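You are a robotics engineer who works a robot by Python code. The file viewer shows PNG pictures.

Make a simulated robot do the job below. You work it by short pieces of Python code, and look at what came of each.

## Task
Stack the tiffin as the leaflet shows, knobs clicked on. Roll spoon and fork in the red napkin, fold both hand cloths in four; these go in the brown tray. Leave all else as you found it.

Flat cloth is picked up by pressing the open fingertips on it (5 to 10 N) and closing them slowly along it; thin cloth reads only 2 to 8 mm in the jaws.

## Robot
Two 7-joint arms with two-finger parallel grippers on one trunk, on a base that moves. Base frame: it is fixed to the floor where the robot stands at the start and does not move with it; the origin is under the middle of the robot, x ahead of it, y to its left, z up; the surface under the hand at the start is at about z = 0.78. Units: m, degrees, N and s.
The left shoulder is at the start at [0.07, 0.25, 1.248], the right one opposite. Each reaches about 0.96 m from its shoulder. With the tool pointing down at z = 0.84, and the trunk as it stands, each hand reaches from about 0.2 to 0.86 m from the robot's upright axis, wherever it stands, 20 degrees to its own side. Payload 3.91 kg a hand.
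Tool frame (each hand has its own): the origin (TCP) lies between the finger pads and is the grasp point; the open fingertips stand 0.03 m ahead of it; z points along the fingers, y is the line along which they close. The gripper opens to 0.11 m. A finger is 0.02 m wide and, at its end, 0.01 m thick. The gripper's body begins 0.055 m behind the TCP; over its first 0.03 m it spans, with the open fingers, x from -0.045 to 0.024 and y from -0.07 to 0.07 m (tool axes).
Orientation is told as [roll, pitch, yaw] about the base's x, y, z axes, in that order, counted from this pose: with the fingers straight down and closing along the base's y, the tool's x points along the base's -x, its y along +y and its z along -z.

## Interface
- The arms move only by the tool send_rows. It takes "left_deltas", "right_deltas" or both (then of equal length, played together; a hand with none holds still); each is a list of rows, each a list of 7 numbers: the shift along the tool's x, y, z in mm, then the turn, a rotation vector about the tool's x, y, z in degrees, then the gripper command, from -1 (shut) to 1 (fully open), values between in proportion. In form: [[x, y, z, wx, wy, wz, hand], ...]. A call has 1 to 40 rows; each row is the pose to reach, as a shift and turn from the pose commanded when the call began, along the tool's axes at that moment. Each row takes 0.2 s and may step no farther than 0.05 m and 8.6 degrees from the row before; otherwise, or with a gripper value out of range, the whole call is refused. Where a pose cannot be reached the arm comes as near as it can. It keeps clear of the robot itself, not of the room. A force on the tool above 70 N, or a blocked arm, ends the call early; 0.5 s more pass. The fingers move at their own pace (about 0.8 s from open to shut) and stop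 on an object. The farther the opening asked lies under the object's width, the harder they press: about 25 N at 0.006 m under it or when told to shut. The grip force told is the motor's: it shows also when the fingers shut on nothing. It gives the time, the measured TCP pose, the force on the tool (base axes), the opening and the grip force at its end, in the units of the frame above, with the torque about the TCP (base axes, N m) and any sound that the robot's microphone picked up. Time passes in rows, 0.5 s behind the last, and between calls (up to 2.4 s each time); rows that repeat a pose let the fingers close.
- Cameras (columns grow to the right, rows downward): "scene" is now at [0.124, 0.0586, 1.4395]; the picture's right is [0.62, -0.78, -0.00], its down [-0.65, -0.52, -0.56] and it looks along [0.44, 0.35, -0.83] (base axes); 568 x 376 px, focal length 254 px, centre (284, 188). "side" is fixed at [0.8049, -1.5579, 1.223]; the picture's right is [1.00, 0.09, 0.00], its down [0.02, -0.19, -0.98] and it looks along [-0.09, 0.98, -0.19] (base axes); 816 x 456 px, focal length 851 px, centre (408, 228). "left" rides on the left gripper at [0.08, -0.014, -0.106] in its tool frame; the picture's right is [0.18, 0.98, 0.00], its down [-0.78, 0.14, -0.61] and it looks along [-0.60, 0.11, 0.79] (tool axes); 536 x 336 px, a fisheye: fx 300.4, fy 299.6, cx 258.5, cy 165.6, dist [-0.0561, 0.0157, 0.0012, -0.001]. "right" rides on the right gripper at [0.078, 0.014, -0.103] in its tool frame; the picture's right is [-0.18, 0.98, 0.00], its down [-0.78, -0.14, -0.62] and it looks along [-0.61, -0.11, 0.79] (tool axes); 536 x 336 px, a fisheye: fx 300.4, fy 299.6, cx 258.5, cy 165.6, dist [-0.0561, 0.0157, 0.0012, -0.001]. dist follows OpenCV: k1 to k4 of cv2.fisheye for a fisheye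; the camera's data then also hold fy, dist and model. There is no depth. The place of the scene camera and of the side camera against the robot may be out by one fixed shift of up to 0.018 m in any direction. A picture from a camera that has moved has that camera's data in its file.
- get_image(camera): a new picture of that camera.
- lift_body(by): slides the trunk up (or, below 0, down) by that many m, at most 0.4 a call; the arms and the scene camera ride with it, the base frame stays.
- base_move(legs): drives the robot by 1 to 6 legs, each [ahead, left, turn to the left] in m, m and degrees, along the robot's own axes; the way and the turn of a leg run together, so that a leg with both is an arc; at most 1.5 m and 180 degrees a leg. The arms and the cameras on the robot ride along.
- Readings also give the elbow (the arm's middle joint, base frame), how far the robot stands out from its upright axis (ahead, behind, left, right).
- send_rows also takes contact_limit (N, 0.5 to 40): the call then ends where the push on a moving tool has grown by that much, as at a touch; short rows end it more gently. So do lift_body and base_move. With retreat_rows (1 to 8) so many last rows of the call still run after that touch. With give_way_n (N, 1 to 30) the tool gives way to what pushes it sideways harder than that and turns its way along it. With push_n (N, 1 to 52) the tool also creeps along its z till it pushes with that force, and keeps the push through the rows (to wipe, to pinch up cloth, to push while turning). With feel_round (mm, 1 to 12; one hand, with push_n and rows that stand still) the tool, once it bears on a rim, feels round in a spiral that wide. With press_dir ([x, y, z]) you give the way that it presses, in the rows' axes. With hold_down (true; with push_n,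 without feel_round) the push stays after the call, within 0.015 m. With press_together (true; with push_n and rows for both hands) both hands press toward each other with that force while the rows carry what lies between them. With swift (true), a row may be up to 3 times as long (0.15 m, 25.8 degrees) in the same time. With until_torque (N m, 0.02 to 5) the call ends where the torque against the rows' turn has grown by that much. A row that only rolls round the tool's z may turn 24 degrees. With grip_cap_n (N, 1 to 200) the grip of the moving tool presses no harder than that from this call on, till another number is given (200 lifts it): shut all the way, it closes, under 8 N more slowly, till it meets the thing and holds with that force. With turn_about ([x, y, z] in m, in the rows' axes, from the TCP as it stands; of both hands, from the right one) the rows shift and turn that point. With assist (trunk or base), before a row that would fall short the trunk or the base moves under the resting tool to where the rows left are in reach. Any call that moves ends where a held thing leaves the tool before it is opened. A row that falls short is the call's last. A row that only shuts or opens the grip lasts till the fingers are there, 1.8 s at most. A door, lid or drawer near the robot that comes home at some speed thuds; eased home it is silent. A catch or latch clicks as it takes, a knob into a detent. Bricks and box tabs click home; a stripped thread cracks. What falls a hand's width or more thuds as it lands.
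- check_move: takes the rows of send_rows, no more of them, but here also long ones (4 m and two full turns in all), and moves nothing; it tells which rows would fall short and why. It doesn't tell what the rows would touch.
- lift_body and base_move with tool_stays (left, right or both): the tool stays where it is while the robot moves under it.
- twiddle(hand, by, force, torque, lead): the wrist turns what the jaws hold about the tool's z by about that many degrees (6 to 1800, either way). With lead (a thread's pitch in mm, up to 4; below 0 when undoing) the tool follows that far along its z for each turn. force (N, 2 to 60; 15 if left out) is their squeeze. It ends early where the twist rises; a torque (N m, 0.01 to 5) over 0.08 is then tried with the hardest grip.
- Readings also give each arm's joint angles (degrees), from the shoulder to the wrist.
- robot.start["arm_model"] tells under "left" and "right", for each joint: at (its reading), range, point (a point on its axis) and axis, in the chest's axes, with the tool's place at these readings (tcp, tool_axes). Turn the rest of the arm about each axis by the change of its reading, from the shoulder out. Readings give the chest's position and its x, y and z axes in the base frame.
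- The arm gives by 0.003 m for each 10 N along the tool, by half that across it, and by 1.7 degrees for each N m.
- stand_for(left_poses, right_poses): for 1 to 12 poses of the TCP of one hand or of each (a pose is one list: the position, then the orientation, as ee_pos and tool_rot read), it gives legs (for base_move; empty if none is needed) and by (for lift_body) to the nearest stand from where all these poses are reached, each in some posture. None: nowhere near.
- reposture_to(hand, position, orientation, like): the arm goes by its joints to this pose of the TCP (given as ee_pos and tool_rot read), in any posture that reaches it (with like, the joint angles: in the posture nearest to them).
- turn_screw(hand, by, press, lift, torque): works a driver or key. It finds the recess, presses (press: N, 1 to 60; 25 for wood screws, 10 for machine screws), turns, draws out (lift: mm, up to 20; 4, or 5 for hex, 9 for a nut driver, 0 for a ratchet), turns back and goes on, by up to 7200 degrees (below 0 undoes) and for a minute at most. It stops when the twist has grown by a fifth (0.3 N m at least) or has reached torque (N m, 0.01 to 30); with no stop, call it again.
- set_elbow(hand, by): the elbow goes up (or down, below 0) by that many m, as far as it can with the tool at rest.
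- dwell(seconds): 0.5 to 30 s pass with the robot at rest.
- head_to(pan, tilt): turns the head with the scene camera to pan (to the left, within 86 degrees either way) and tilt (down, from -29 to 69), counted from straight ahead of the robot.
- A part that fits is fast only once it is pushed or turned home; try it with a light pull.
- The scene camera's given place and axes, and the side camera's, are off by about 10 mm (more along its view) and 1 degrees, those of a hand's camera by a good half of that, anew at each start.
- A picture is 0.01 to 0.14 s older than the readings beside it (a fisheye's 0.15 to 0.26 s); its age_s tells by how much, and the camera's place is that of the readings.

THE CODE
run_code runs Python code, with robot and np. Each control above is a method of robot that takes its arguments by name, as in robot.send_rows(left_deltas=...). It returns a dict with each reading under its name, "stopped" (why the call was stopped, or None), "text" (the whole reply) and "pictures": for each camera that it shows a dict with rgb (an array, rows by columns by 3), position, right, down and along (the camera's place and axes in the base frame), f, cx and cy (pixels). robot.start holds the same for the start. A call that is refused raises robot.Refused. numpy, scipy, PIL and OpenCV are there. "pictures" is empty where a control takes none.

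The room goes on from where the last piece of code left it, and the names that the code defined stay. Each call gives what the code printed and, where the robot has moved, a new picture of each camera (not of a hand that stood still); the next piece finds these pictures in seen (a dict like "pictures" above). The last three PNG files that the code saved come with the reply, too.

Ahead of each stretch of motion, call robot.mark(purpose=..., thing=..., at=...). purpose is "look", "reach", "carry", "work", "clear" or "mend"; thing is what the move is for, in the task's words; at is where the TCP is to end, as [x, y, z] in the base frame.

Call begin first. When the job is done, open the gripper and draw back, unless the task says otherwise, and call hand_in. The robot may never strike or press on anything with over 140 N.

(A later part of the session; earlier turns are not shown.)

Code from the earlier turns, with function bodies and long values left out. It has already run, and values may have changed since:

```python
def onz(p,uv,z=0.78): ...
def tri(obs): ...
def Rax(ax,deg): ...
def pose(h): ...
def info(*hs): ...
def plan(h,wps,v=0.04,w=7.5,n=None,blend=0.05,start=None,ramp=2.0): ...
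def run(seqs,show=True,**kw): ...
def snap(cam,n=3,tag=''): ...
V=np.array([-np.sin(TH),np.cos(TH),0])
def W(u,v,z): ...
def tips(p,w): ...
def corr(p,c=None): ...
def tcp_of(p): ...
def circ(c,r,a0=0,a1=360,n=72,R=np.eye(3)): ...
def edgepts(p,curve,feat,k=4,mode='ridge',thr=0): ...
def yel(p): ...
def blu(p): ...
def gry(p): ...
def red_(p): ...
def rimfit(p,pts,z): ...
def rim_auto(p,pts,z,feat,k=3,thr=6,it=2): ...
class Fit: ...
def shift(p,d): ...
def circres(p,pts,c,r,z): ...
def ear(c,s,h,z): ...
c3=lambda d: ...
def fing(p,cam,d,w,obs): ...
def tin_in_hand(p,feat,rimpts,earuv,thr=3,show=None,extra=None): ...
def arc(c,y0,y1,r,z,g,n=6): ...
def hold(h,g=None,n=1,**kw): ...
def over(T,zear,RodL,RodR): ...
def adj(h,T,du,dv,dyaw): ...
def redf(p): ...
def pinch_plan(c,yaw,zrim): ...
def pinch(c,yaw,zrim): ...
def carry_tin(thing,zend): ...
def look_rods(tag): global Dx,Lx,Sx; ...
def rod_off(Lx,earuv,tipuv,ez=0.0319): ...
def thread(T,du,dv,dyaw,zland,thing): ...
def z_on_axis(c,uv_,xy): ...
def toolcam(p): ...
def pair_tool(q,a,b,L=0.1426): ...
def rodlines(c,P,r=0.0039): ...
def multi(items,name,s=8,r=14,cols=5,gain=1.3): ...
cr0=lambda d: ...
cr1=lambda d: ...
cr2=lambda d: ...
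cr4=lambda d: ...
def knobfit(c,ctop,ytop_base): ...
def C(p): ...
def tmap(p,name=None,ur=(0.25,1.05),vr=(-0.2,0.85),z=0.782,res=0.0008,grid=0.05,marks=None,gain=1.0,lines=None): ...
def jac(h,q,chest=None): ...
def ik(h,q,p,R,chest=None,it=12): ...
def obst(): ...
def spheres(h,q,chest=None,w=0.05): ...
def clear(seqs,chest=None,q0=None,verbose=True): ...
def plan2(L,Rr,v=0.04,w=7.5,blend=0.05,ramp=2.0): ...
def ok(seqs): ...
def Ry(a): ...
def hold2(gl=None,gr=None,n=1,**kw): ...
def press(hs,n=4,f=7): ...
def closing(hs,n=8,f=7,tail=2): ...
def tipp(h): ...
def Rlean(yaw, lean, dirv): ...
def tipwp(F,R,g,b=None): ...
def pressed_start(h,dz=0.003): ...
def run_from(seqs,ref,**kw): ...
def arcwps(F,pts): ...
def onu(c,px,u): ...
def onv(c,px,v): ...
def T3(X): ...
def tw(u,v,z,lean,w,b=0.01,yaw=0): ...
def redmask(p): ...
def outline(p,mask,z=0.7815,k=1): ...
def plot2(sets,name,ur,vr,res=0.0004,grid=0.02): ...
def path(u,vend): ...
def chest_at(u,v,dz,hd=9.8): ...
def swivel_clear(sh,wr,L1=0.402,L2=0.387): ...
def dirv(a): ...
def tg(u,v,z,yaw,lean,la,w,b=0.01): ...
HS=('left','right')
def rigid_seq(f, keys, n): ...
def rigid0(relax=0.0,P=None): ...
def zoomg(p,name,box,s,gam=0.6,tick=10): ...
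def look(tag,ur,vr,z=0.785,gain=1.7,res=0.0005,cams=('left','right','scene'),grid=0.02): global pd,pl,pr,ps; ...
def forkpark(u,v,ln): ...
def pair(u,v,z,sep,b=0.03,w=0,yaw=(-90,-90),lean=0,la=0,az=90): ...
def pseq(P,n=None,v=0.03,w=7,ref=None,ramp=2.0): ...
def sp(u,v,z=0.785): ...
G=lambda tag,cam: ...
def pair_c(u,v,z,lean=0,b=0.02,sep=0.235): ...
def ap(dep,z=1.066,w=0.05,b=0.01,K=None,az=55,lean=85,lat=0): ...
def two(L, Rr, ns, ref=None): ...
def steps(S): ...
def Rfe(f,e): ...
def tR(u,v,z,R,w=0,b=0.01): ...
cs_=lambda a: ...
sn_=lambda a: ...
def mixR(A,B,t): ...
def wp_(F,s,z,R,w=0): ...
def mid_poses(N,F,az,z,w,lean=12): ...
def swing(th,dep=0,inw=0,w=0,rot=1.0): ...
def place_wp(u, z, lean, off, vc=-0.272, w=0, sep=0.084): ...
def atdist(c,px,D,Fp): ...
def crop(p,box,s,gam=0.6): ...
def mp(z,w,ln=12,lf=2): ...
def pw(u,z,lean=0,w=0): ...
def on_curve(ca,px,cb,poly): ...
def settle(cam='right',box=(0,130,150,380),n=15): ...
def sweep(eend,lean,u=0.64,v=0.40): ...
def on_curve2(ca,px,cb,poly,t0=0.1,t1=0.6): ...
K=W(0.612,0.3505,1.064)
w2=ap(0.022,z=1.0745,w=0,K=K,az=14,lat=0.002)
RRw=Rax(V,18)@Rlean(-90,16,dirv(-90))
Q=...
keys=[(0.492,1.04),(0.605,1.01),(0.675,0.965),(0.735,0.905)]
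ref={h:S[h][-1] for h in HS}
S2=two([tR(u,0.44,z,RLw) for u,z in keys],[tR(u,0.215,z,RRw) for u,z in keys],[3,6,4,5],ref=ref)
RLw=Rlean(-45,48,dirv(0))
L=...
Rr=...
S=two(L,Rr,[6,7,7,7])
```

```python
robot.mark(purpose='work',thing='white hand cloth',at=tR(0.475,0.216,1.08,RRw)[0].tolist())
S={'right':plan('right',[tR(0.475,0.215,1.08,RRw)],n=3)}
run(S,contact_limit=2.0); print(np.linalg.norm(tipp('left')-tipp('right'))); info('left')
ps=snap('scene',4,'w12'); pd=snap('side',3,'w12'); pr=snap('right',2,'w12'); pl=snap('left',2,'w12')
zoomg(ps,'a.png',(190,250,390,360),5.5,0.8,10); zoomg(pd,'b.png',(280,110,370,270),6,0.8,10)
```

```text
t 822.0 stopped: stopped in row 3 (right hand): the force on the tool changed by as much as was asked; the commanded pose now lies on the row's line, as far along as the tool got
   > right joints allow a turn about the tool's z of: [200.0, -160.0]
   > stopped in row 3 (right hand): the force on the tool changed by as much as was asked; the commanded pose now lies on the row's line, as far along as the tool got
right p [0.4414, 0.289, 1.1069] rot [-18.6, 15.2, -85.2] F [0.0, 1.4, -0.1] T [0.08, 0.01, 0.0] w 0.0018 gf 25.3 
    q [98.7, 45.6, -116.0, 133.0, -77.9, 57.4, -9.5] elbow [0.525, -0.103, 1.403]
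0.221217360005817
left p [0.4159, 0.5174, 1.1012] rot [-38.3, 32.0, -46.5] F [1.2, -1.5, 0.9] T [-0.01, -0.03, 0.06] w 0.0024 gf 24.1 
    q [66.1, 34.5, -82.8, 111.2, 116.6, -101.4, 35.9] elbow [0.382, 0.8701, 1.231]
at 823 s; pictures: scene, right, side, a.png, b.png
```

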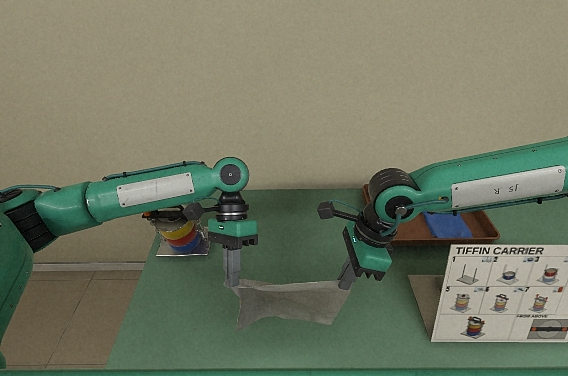

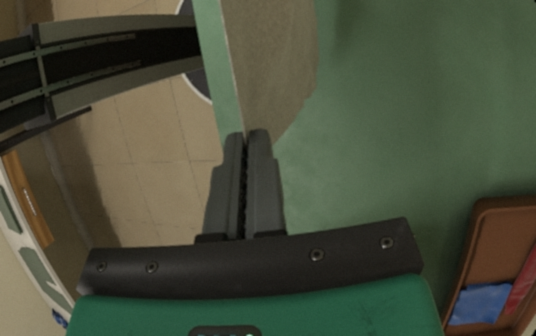

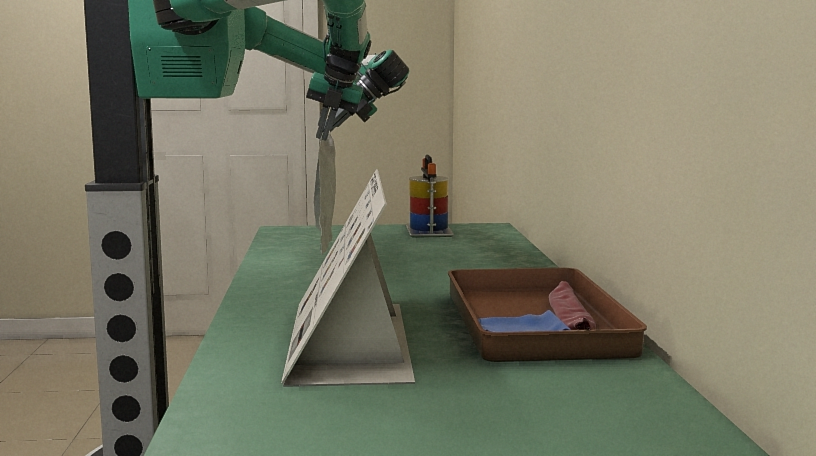

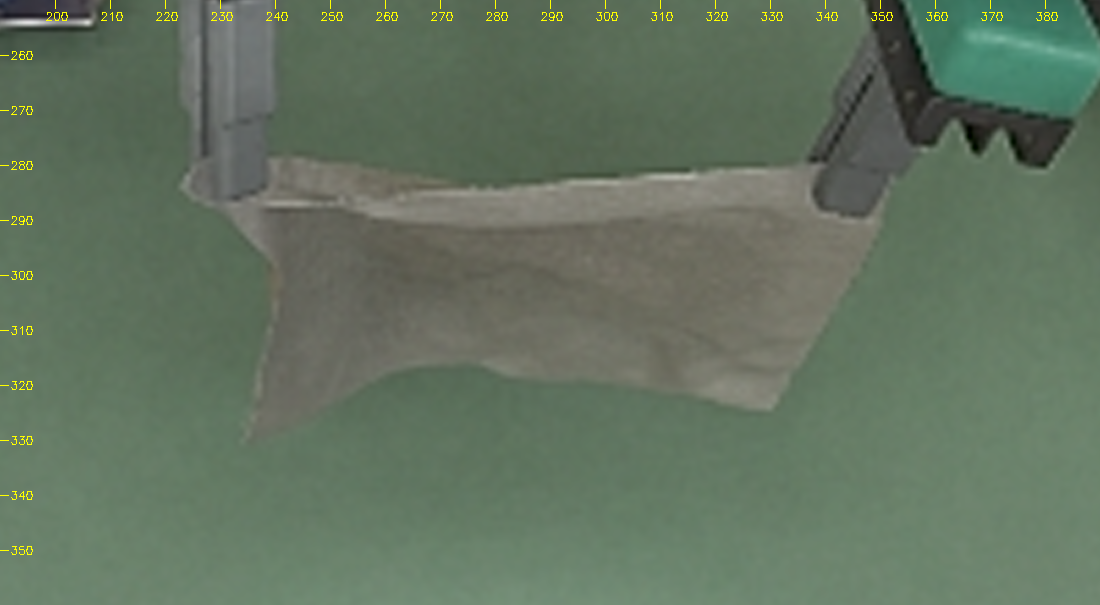

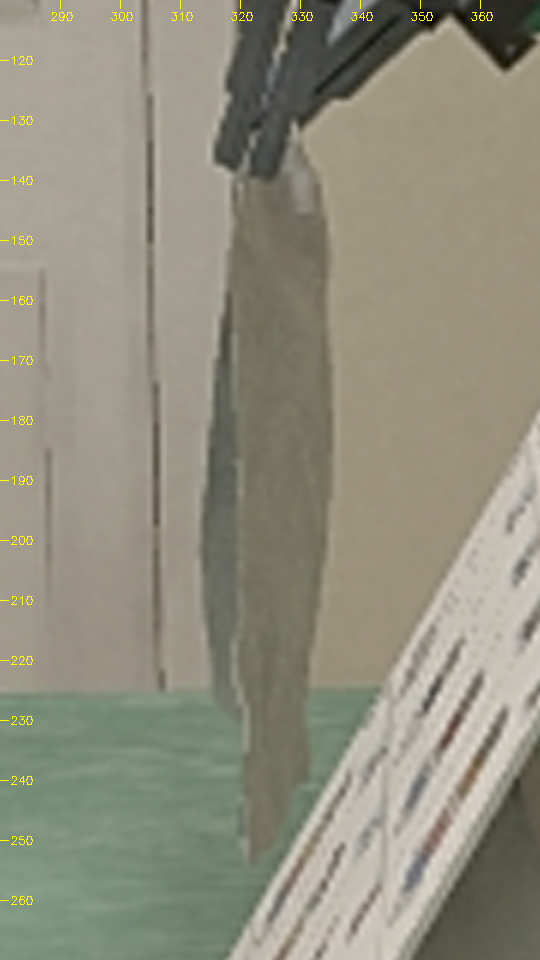

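```python
cs,cd=C(ps),C(pd)
for a,b in [((330.5,324.5),(321,254)),((234.5,330.5),(316.5,228))]:
    X,e=tri([(cs,a),(cd,b)]); print(T3(X),e)
print({h:T3(tipp(h)) for h in HS}); print(T3(onv(cd,(331,240),0.33)))
```

```text
[0.4679 0.2094 0.8215] [array([-0.1, -0.4]), array([-0.5,  0.2])]
[0.4518 0.4681 0.834 ] [array([-0. ,  0.1]), array([-0. ,  0.1])]
{'left': array([0.4755, 0.4391, 1.0812]), 'right': array([0.4753, 0.2179, 1.0795])}
[0.4898 0.33   0.8296]
at 823 s; pictures: none, as the robot has not moved
```

```python
keys=[(0.486,1.041),(0.602,1.011),(0.674,0.967),(0.738,0.905)]
leans=[48,45,41,36]
L=[tR(u,0.439,z-0.009,Rlean(-45,ln,dirv(0))) for (u,z),ln in zip(keys,leans)]
RRs=[Rax(V,a)@Rlean(-90,16,dirv(-90)) for a in (17,12,8,4)]
Rr=[tR(u,0.22,z,R) for (u,z),R in zip(keys,RRs)]
S=two(L,Rr,[3,6,4,5]); steps(S)
robot.mark(purpose='work',thing='white hand cloth',at=Rr[-1][0].tolist())
if ok(S):
    run(S)
    look('w13',(0.48,0.80),(0.14,0.54),z=0.782,gain=1.3,res=0.0006)
    zoomg(ps,'a.png',(200,180,370,310),6.5,0.8,10)
```

```text
left n 18 max step 0.027 1.2
right n 18 max step 0.026 1.2
[0.221, 0.221, 0.22, 0.219, 0.218, 0.218, 0.219, 0.219, 0.219, 0.219, 0.219, 0.219, 0.219, 0.219, 0.219, 0.219, 0.219, 0.219]
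clear {} ik err 0.0002 {'left': array([  66.,   10.,  -89.,   43.,   96., -100.,  -11.]), 'right': array([  81.,   29., -115.,   83.,  -80.,   50.,  -41.])}
every row is in reach
t 826.7 stopped: None
   > left joints allow a turn about the tool's z of: [160.0, -180.0]
   > right joints allow a turn about the tool's z of: [230.0, -130.0]
left p [0.6696, 0.5618, 0.9196] rot [-27.3, 24.3, -41.3] F [1.1, -1.6, 1.4] T [-0.07, -0.01, 0.07] w 0.0024 gf 25.2 
    q [66.5, 10.5, -91.3, 45.1, 98.1, -98.9, -9.9] elbow [0.4589, 0.7242, 1.2079]
right p [0.6926, 0.3345, 0.9341] rot [-4.4, 16.1, -81.3] F [0.1, 1.5, 0.0] T [0.08, 0.08, 0.02] w 0.0018 gf 25.3 
    q [81.3, 29.8, -115.1, 84.4, -79.9, 49.5, -41.0] elbow [0.5691, -0.0041, 1.305]
at 827 s; pictures: scene, right, left, side, a.png
```

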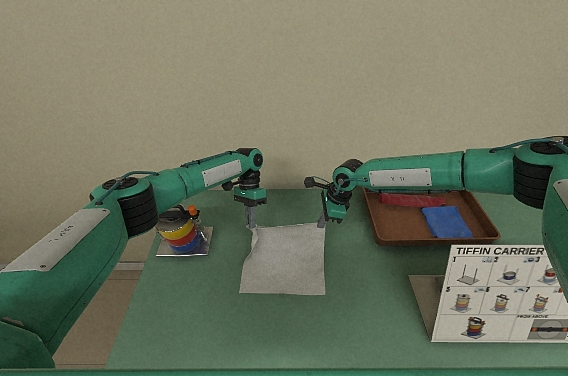

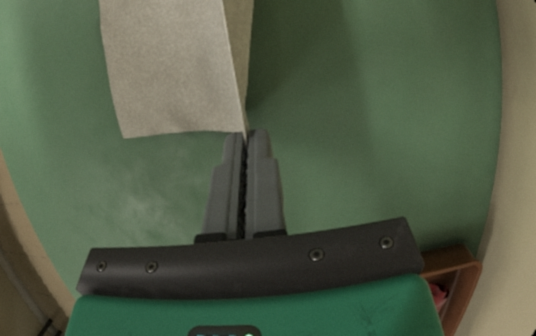

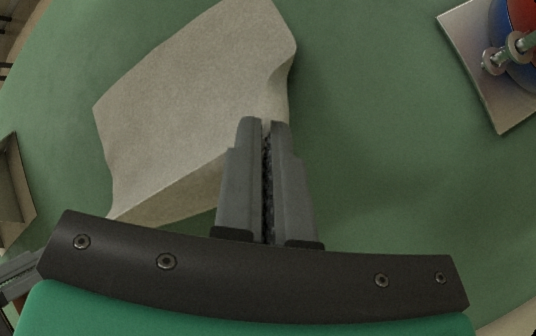

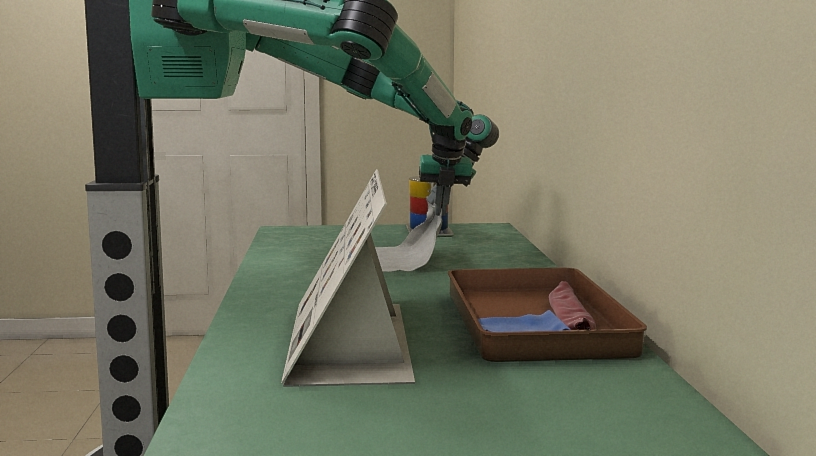

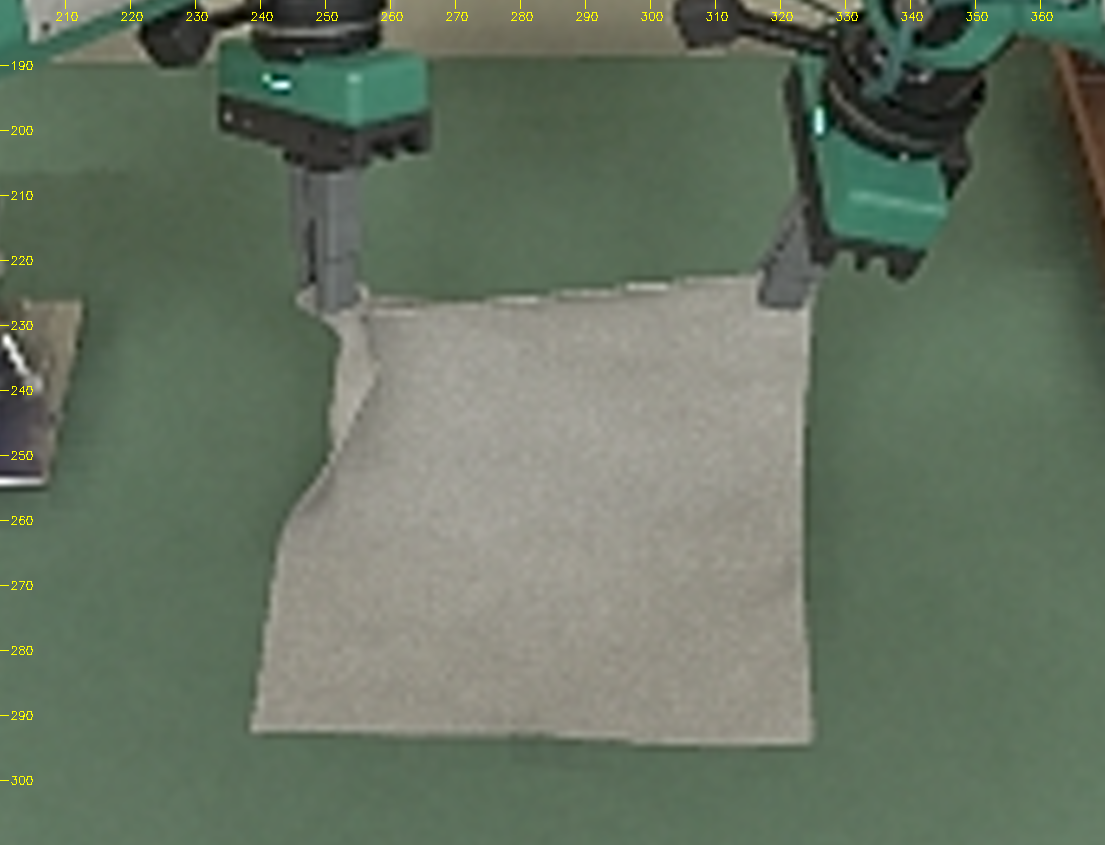

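```python
ps=snap('scene',10,'w13'); pl=snap('left',5,'w13'); pr=snap('right',4,'w13'); pd=snap('side',5,'w13')
cs=C(ps); print('NL',T3(onz(cs,(238.5,292.5),0.782)),'NR',T3(onz(cs,(325,294.3),0.782)),T3(onz(C(pr),(123,138),0.782)),T3(onz(C(pl),(92.5,108),0.782)))
print({h:T3(tipp(h)) for h in HS})
zoomg(ps,'a.png',(232,205,282,270),15,1.0,5); zoomg(pl,'b.png',(190,0,340,170),6,0.9,10); zoomg(pd,'c.png',(375,170,465,280),9,0.9,10)
```

```text
NL [0.5717 0.4778 0.782 ] NR [0.563  0.2086 0.782 ] [0.5678 0.2091 0.782 ] [0.5716 0.2144 0.782 ]
{'left': array([0.7379, 0.4395, 0.8953]), 'right': array([0.7373, 0.2201, 0.9054])}
at 827 s; pictures: a.png, b.png, c.png
```

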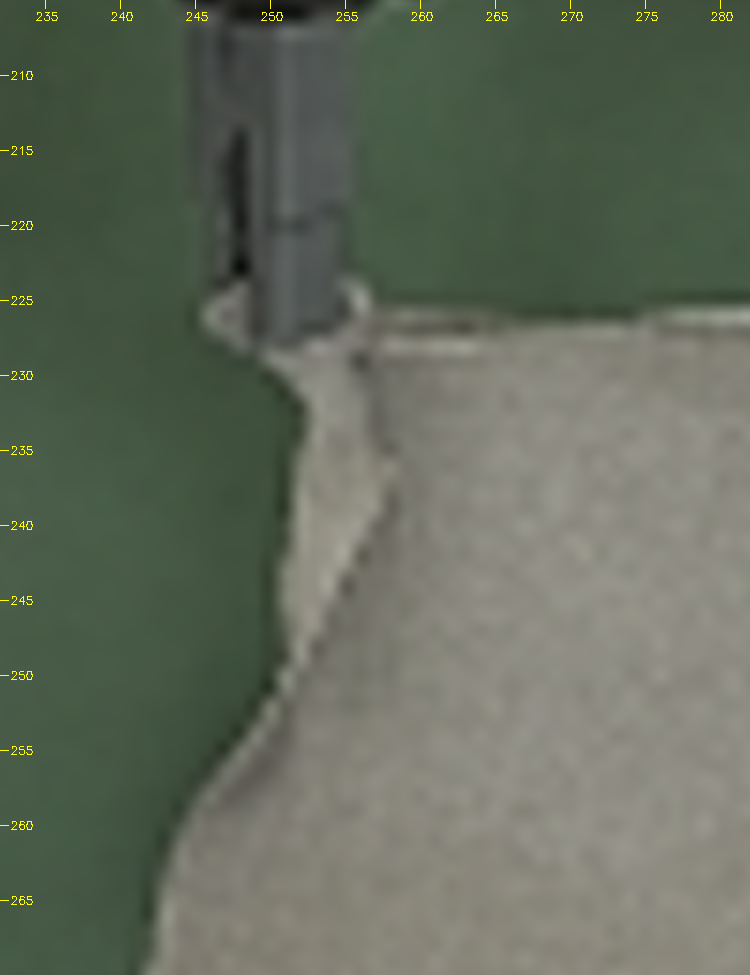

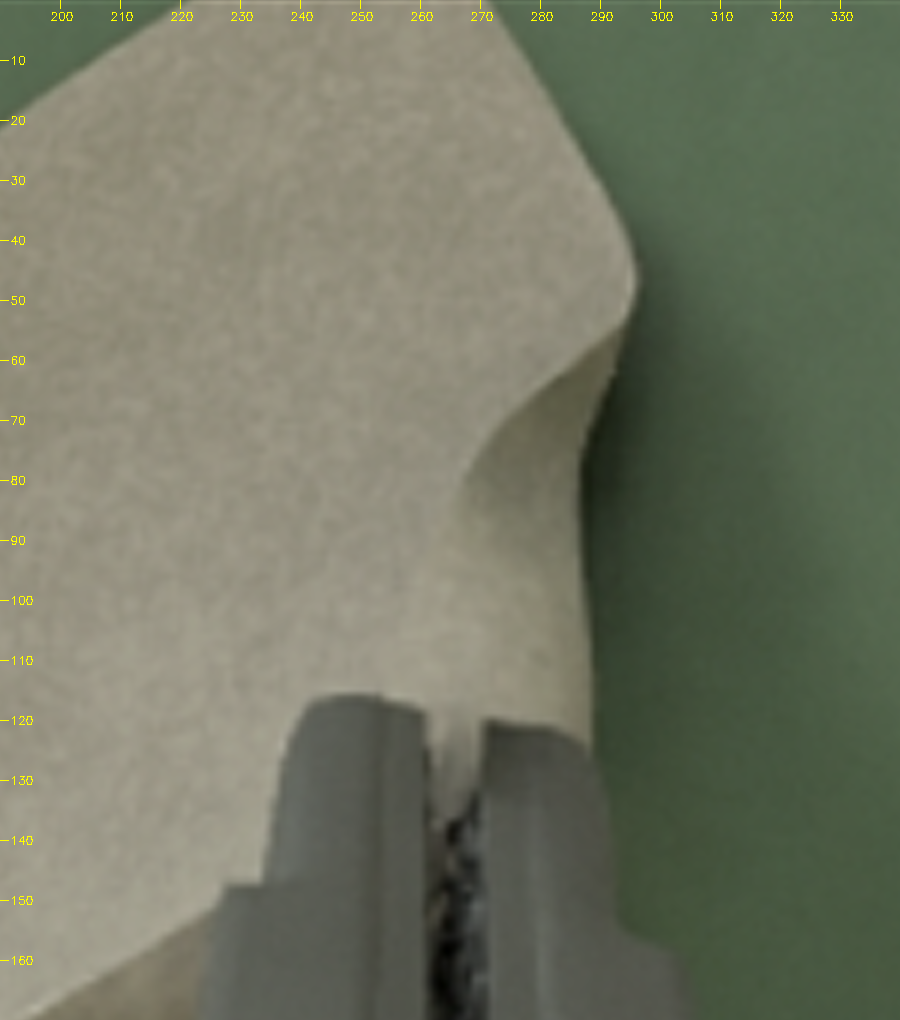

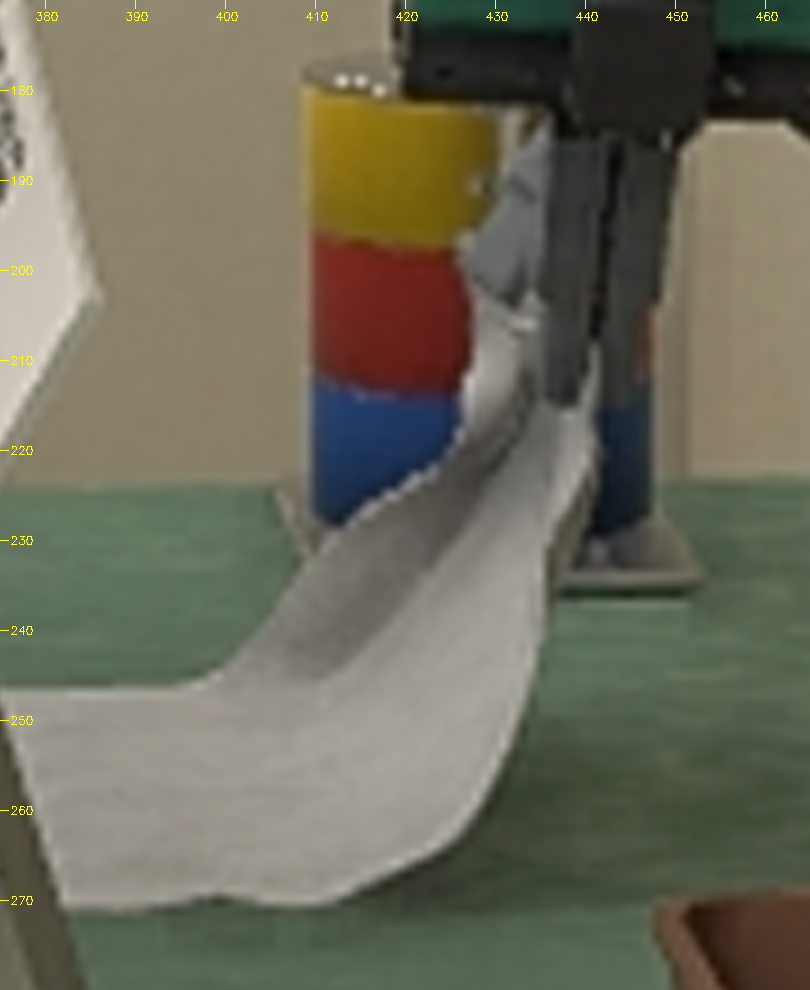

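```python
sd=dirv(-1)
RL0,RR0=pose('left')[1],pose('right')[1]
RLe=Rlean(-54,8,dirv(0)); RRe=Rax(V,-20)@Rlean(-90,16,dirv(-90))
FLp=W(0.587,0.442,0); FRp=W(0.589,0.2215,0)
L=[wp_(FLp,0.115,0.897,mixR(RL0,RLe,0.3)),wp_(FLp,0.066,0.878,mixR(RL0,RLe,0.62)),wp_(FLp,0.024,0.841,mixR(RL0,RLe,0.88)),wp_(FLp,0,0.796,RLe)]
Rr=[wp_(FRp,0.112,0.902,mixR(RR0,RRe,0.3)),wp_(FRp,0.065,0.880,mixR(RR0,RRe,0.62)),wp_(FRp,0.026,0.841,mixR(RR0,RRe,0.88)),wp_(FRp,0,0.796,RRe)]
S=two(L,Rr,[4,4,4,4]); steps(S)
robot.mark(purpose='work',thing='white hand cloth',at=Rr[-1][0].tolist())
if ok(S):
    run(S)
    look('w14',(0.52,0.76),(0.16,0.54),z=0.785,gain=1.3,res=0.0006)
    zoomg(pl,'a.png',(90,40,440,250),3.5,0.8,10); zoomg(ps,'b.png',(215,230,345,310),9,0.9,10)
```

```text
left n 16 max step 0.017 2.8
right n 16 max step 0.017 2.3
[0.22, 0.22, 0.22, 0.22, 0.221, 0.221, 0.221, 0.22, 0.221, 0.221, 0.221, 0.221, 0.221, 0.221, 0.221, 0.221]
clear {('left', 'table'): (0.087, 15), ('right', 'leaflet'): (0.084, 15, 10), ('right', 'table'): (0.069, 15)} ik err 0.0002 {'left': array([  57.,   30., -102.,   94.,   65.,  -69.,   18.]), 'right': array([  63.,   37., -120.,  108., -160.,   44.,   15.])}
every row is in reach
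t 830.4 stopped: None
   > left joints allow a turn about the tool's z of: [190.0, -210.0]
   > right joints allow a turn about the tool's z of: [240.0, -200.0]
left p [0.5069, 0.5364, 0.8262] rot [-6.7, 4.8, -44.3] F [1.2, -1.6, 1.2] T [-0.11, 0.09, 0.03] w 0.0024 gf 25.2 
    q [57.5, 29.5, -101.7, 94.4, 65.4, -69.0, 18.0] elbow [0.3739, 0.8379, 1.172]
right p [0.5349, 0.3093, 0.8224] rot [20.7, 15.0, -74.8] F [-0.1, 1.8, -0.2] T [0.04, 0.06, 0.01] w 0.0018 gf 25.4 
    q [61.8, 37.1, -119.0, 107.8, -159.8, 44.4, 14.4] elbow [0.512, -0.059, 1.2031]
at 830 s; pictures: scene, right, left, side, c.png, a.png, b.png
```

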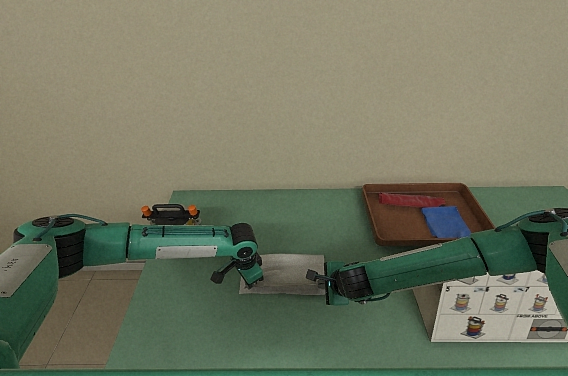

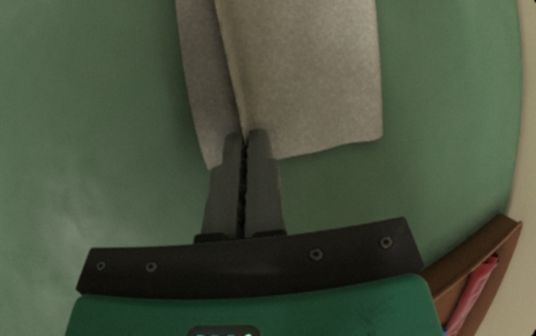

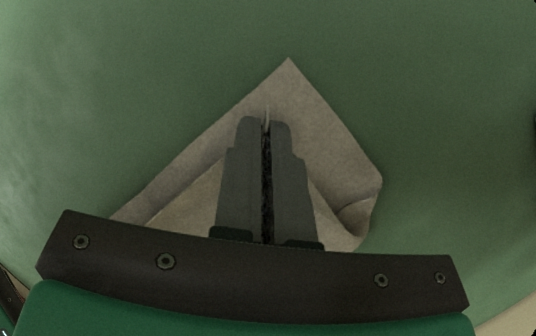

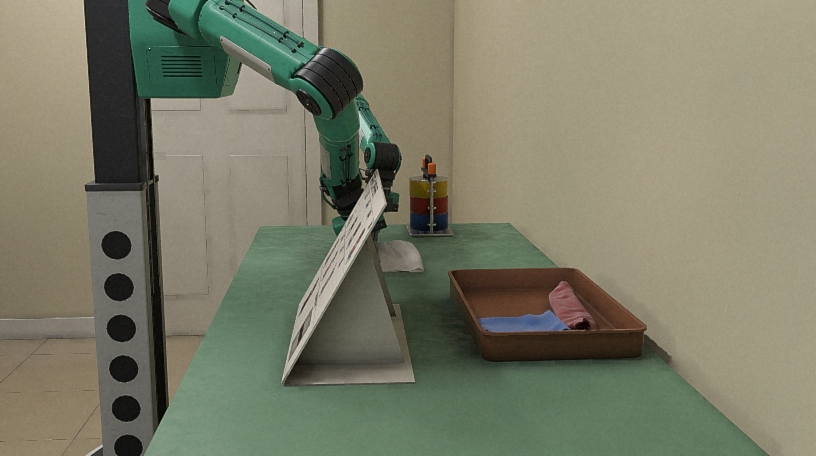

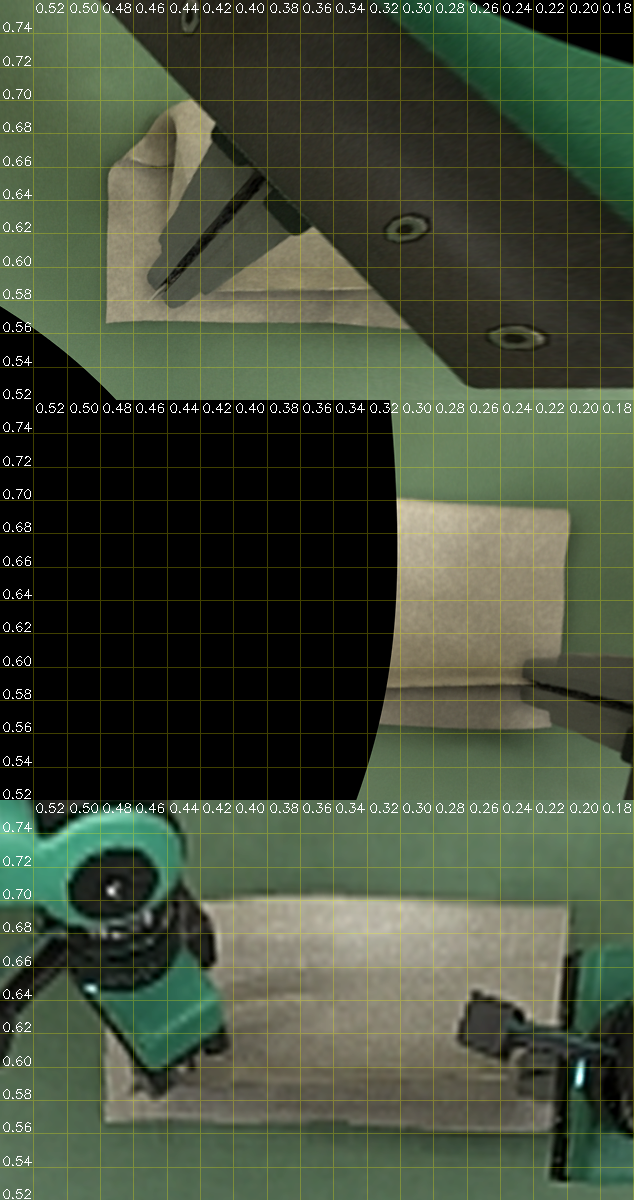

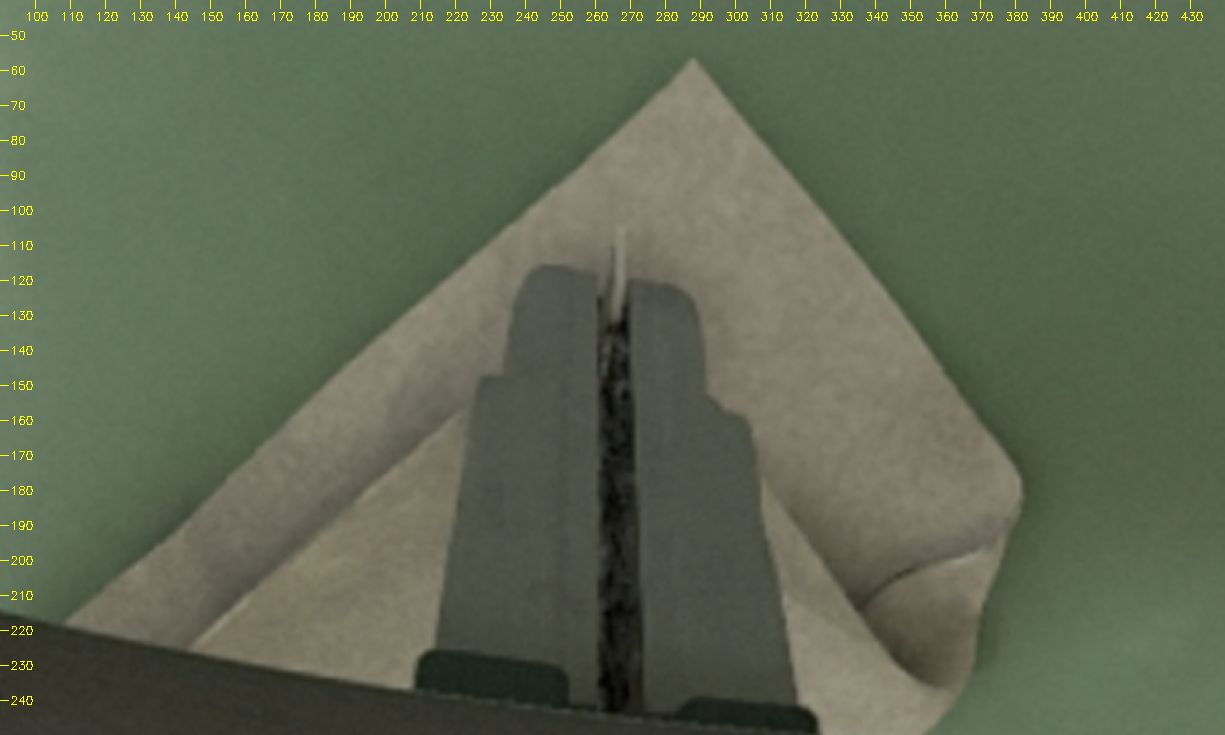

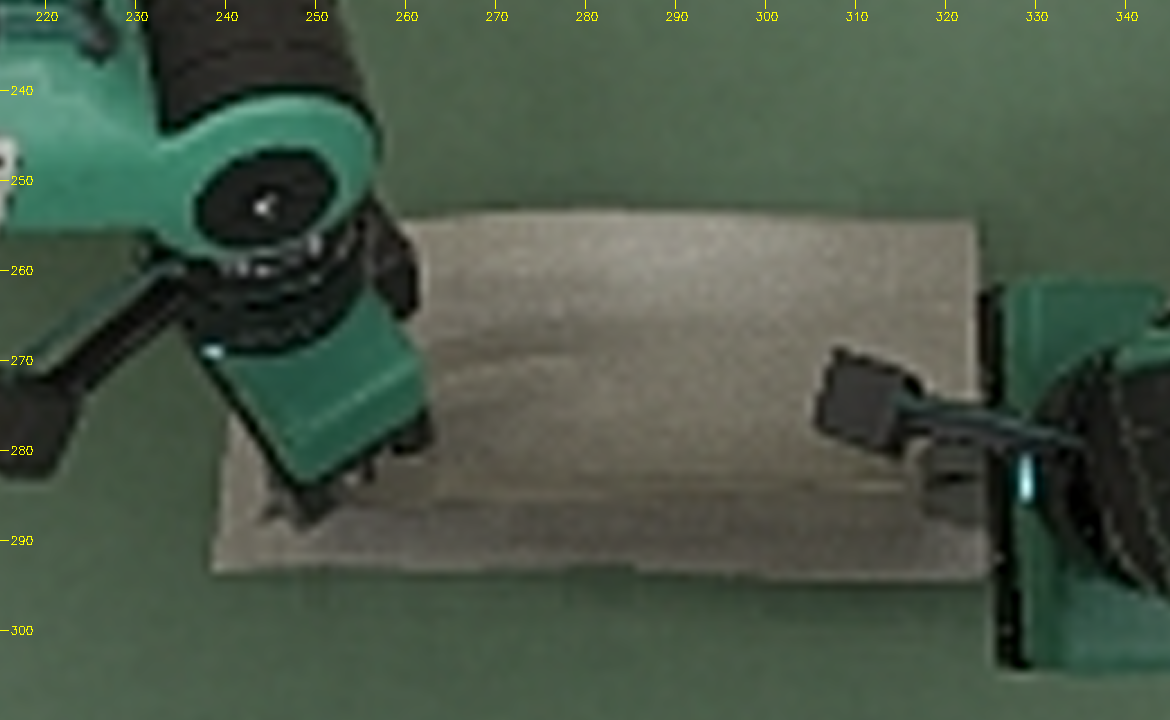

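```python
RLa,RRa=pose('left')[1],pose('right')[1]
RLu=Rlean(-38,30,dirv(-105)); RRu=Rax(V,-6)@Rlean(-90,18,dirv(-90))
print('edge dir',np.round(T3((-RLu[:,0]+RLu[:,2])/np.sqrt(2)),2))
L=[tR(0.608,0.441,0.842,mixR(RLa,RLu,0.3)),tR(0.645,0.439,0.888,mixR(RLa,RLu,0.65)),tR(0.675,0.438,0.925,RLu)]
Rr=[tR(0.612,0.2215,0.842,mixR(RRa,RRu,0.3)),tR(0.648,0.2215,0.888,mixR(RRa,RRu,0.65)),tR(0.678,0.2215,0.925,RRu)]
S=two(L,Rr,[4,4,4]); steps(S)
robot.mark(purpose='mend',thing='white hand cloth edge',at=L[-1][0].tolist())
if ok(S):
    run(S)
    ps=snap('scene',8,'w15'); pl=snap('left',4,'w15'); pr=snap('right',3,'w15'); pd=snap('side',4,'w15')
    zoomg(ps,'a.png',(220,205,340,305),10,1.0,10); zoomg(pl,'b.png',(130,0,430,240),4,0.9,10); zoomg(pd,'c.png',(365,165,455,280),9,0.9,10)
```

```text
edge dir [ 0.66 -0.06 -0.75]
left n 12 max step 0.018 4.0
right n 12 max step 0.019 1.5
[0.22, 0.22, 0.22, 0.22, 0.219, 0.219, 0.218, 0.217, 0.217, 0.217, 0.217, 0.217]
clear {('left', 'table'): (0.091, 0), ('right', 'leaflet'): (0.085, 0, 10), ('right', 'table'): (0.072, 0), 'arms': (0.012, 11, (14, 17))} ik err 0.0001 {'left': array([  71.,   17., -104.,   93.,   58., -100.,   45.]), 'right': array([  87.,   35., -124.,  104., -103.,   38.,  -17.])}
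every row is in reach
t 833.1 stopped: None
   > left joints allow a turn about the tool's z of: [220.0, -140.0]
   > right joints allow a turn about the tool's z of: [200.0, -160.0]
left p [0.5891, 0.5303, 0.9517] rot [28.2, 11.2, -25.7] F [0.6, -1.4, 1.4] T [-0.22, 0.04, 0.0] w 0.0024 gf 25.3 
    q [71.5, 16.4, -104.7, 93.7, 58.6, -100.0, 45.5] elbow [0.4551, 0.7648, 1.239]
right p [0.6284, 0.3236, 0.9544] rot [6.9, 17.6, -78.2] F [0.3, 1.7, -0.2] T [0.06, 0.04, 0.01] w 0.0018 gf 25.0 
    q [87.9, 35.2, -123.9, 105.0, -104.6, 37.9, -15.5] elbow [0.56, -0.04, 1.343]
at 833 s; pictures: scene, right, left, side, a.png, b.png, c.png
```

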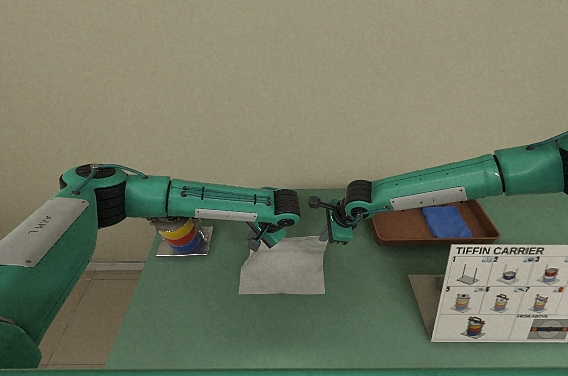

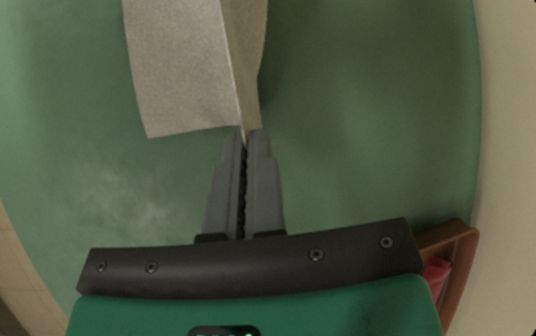

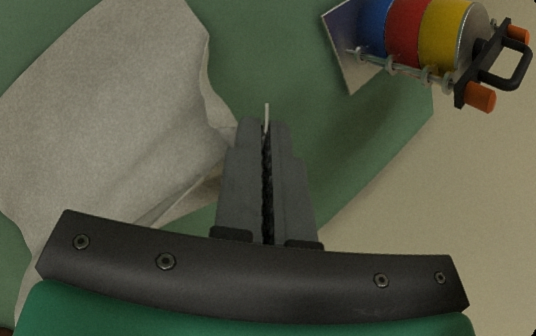

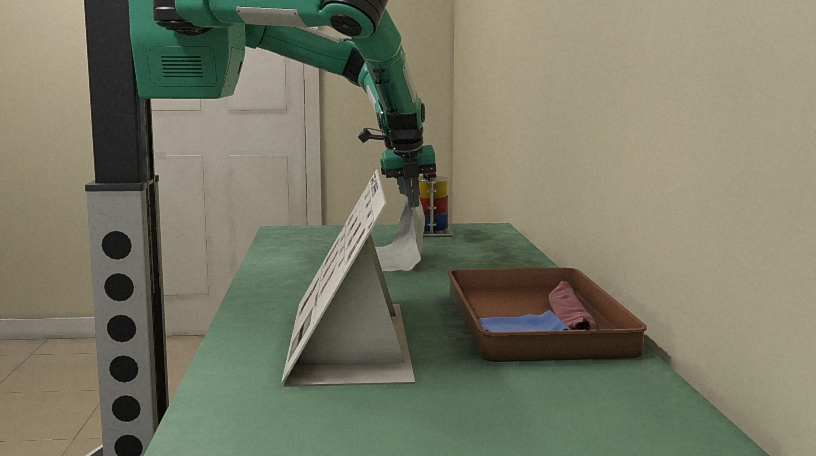

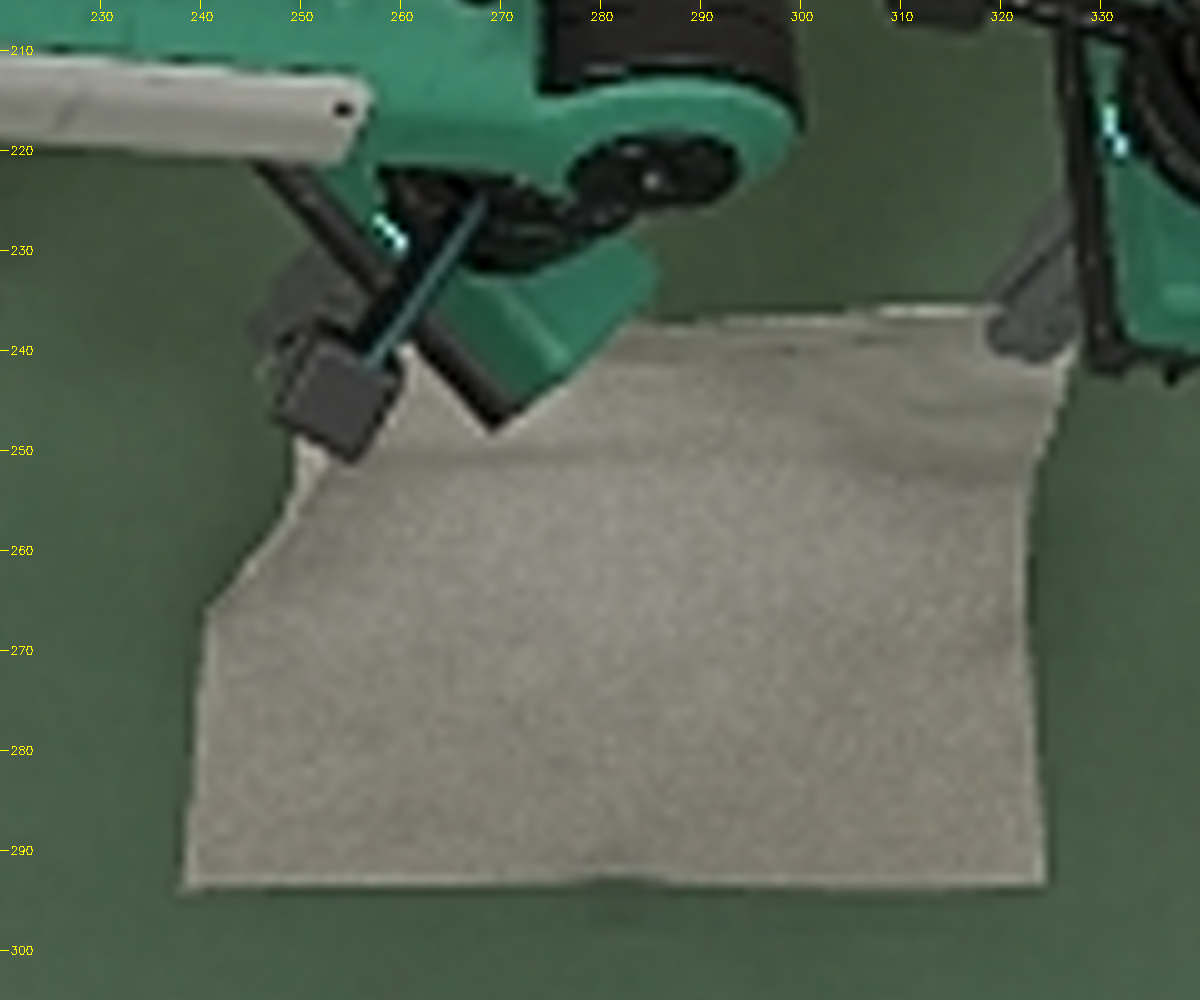

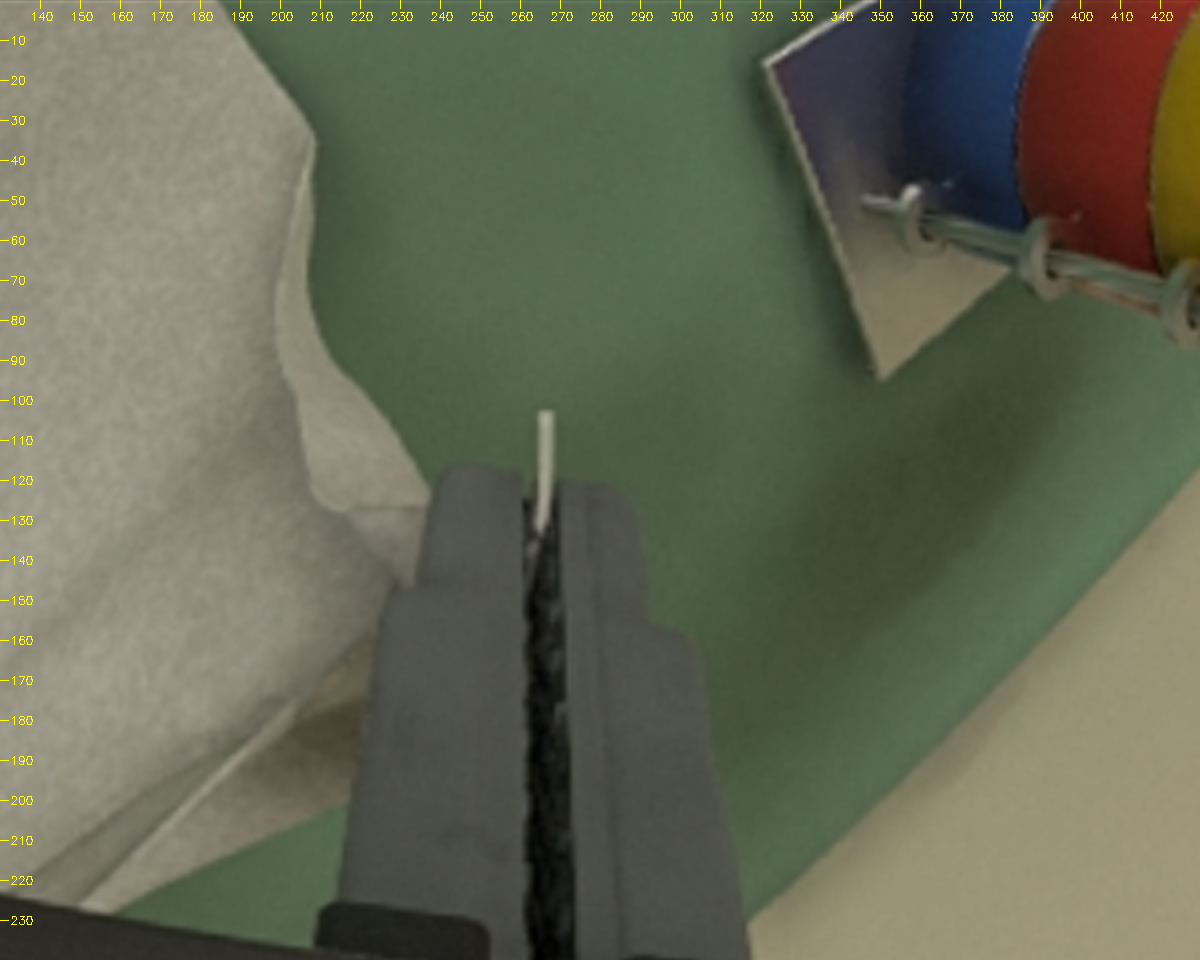

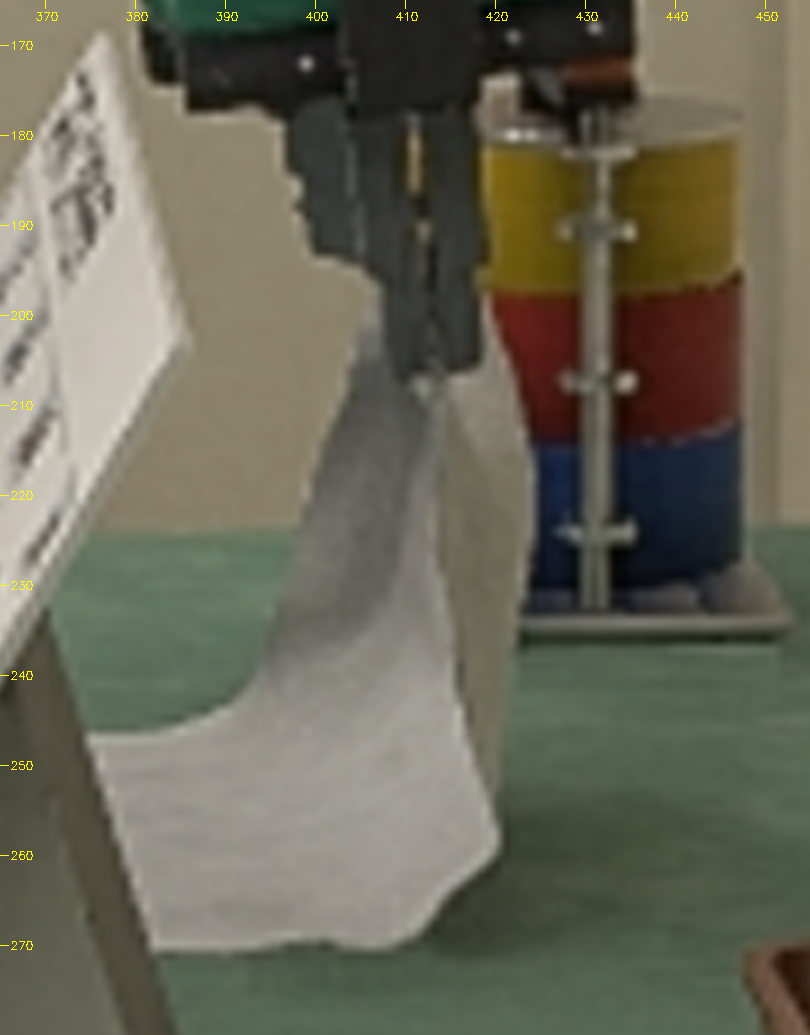

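```python
RLa,RRa=pose('left')[1],pose('right')[1]
RLf=Rlean(-58,4,dirv(0)); RRf=Rax(V,2)@Rlean(-90,14,dirv(-90))
L=[tR(0.728,0.438,0.898,mixR(RLa,RLf,0.4)),tR(0.778,0.438,0.858,mixR(RLa,RLf,0.8)),tR(0.81,0.438,0.812,RLf),tR(0.81,0.438,0.812,RLf,0.02),tR(0.815,0.44,0.83,RLf,0.035),tg(0.79,0.452,0.885,-72,0,0,0.04),tg(0.72,0.465,0.875,-90,0,0,0.04)]
Rr=[tR(0.732,0.2215,0.898,mixR(RRa,RRf,0.4)),tR(0.785,0.2215,0.856,mixR(RRa,RRf,0.8)),tR(0.817,0.2215,0.80,RRf),tR(0.817,0.2215,0.80,RRf,0.02),tR(0.82,0.2215,0.822,RRf,0.035),tg(0.795,0.222,0.88,-90,8,-90,0.04),tg(0.72,0.222,0.875,-90,0,0,0.04)]
S=two(L,Rr,[4,4,4,3,2,4,4]); steps(S)
robot.mark(purpose='mend',thing='white hand cloth',at=L[-1][0].tolist())
if ok(S):
    run(S)
    look('w16',(0.53,0.88),(0.16,0.54),z=0.783,gain=1.3,res=0.0007)
    zoomg(ps,'a.png',(215,200,345,305),9,1.0,10)
```

```text
left n 25 max step 0.021 5.1
right n 25 max step 0.023 2.3
[0.216, 0.216, 0.216, 0.216, 0.217, 0.217, 0.217, 0.217, 0.217, 0.217, 0.217, 0.217, 0.217, 0.217, 0.217, 0.218, 0.219, 0.222, 0.226, 0.229, 0.232, 0.235, 0.239, 0.242, 0.243]
clear {('left', 'tiffin'): (0.06, 24, 17), ('right', 'table'): (0.087, 11), 'arms': (0.013, 0, (14, 17))} ik err 0.0002 {'left': array([ 68.,  30., -99.,  87.,  71., -70., -28.]), 'right': array([  87.,   19., -128.,   86.,  -91.,   50.,  -22.])}
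every row is in reach
t 839.0 stopped: None
   > left joints allow a turn about the tool's z of: [140.0, -250.0]
   > right joints allow a turn about the tool's z of: [190.0, -140.0]
left p [0.6303, 0.5822, 0.9043] rot [-0.1, 0.2, -80.0] F [0.5, 0.2, 0.9] T [-0.03, 0.04, 0.0] w 0.0396 gf 0.0 
    q [68.0, 29.8, -99.2, 87.4, 70.5, -70.0, -26.9] elbow [0.4031, 0.845, 1.2309]
right p [0.672, 0.3418, 0.9052] rot [-0.1, 0.2, -79.9] F [0.7, 0.1, -0.1] T [0.03, 0.08, -0.01] w 0.0398 gf 0.0 
    q [84.4, 21.0, -124.3, 86.2, -93.8, 53.3, -22.3] elbow [0.585, 0.0549, 1.3189]
at 839 s; pictures: scene, right, left, side, c.png, a.png
```

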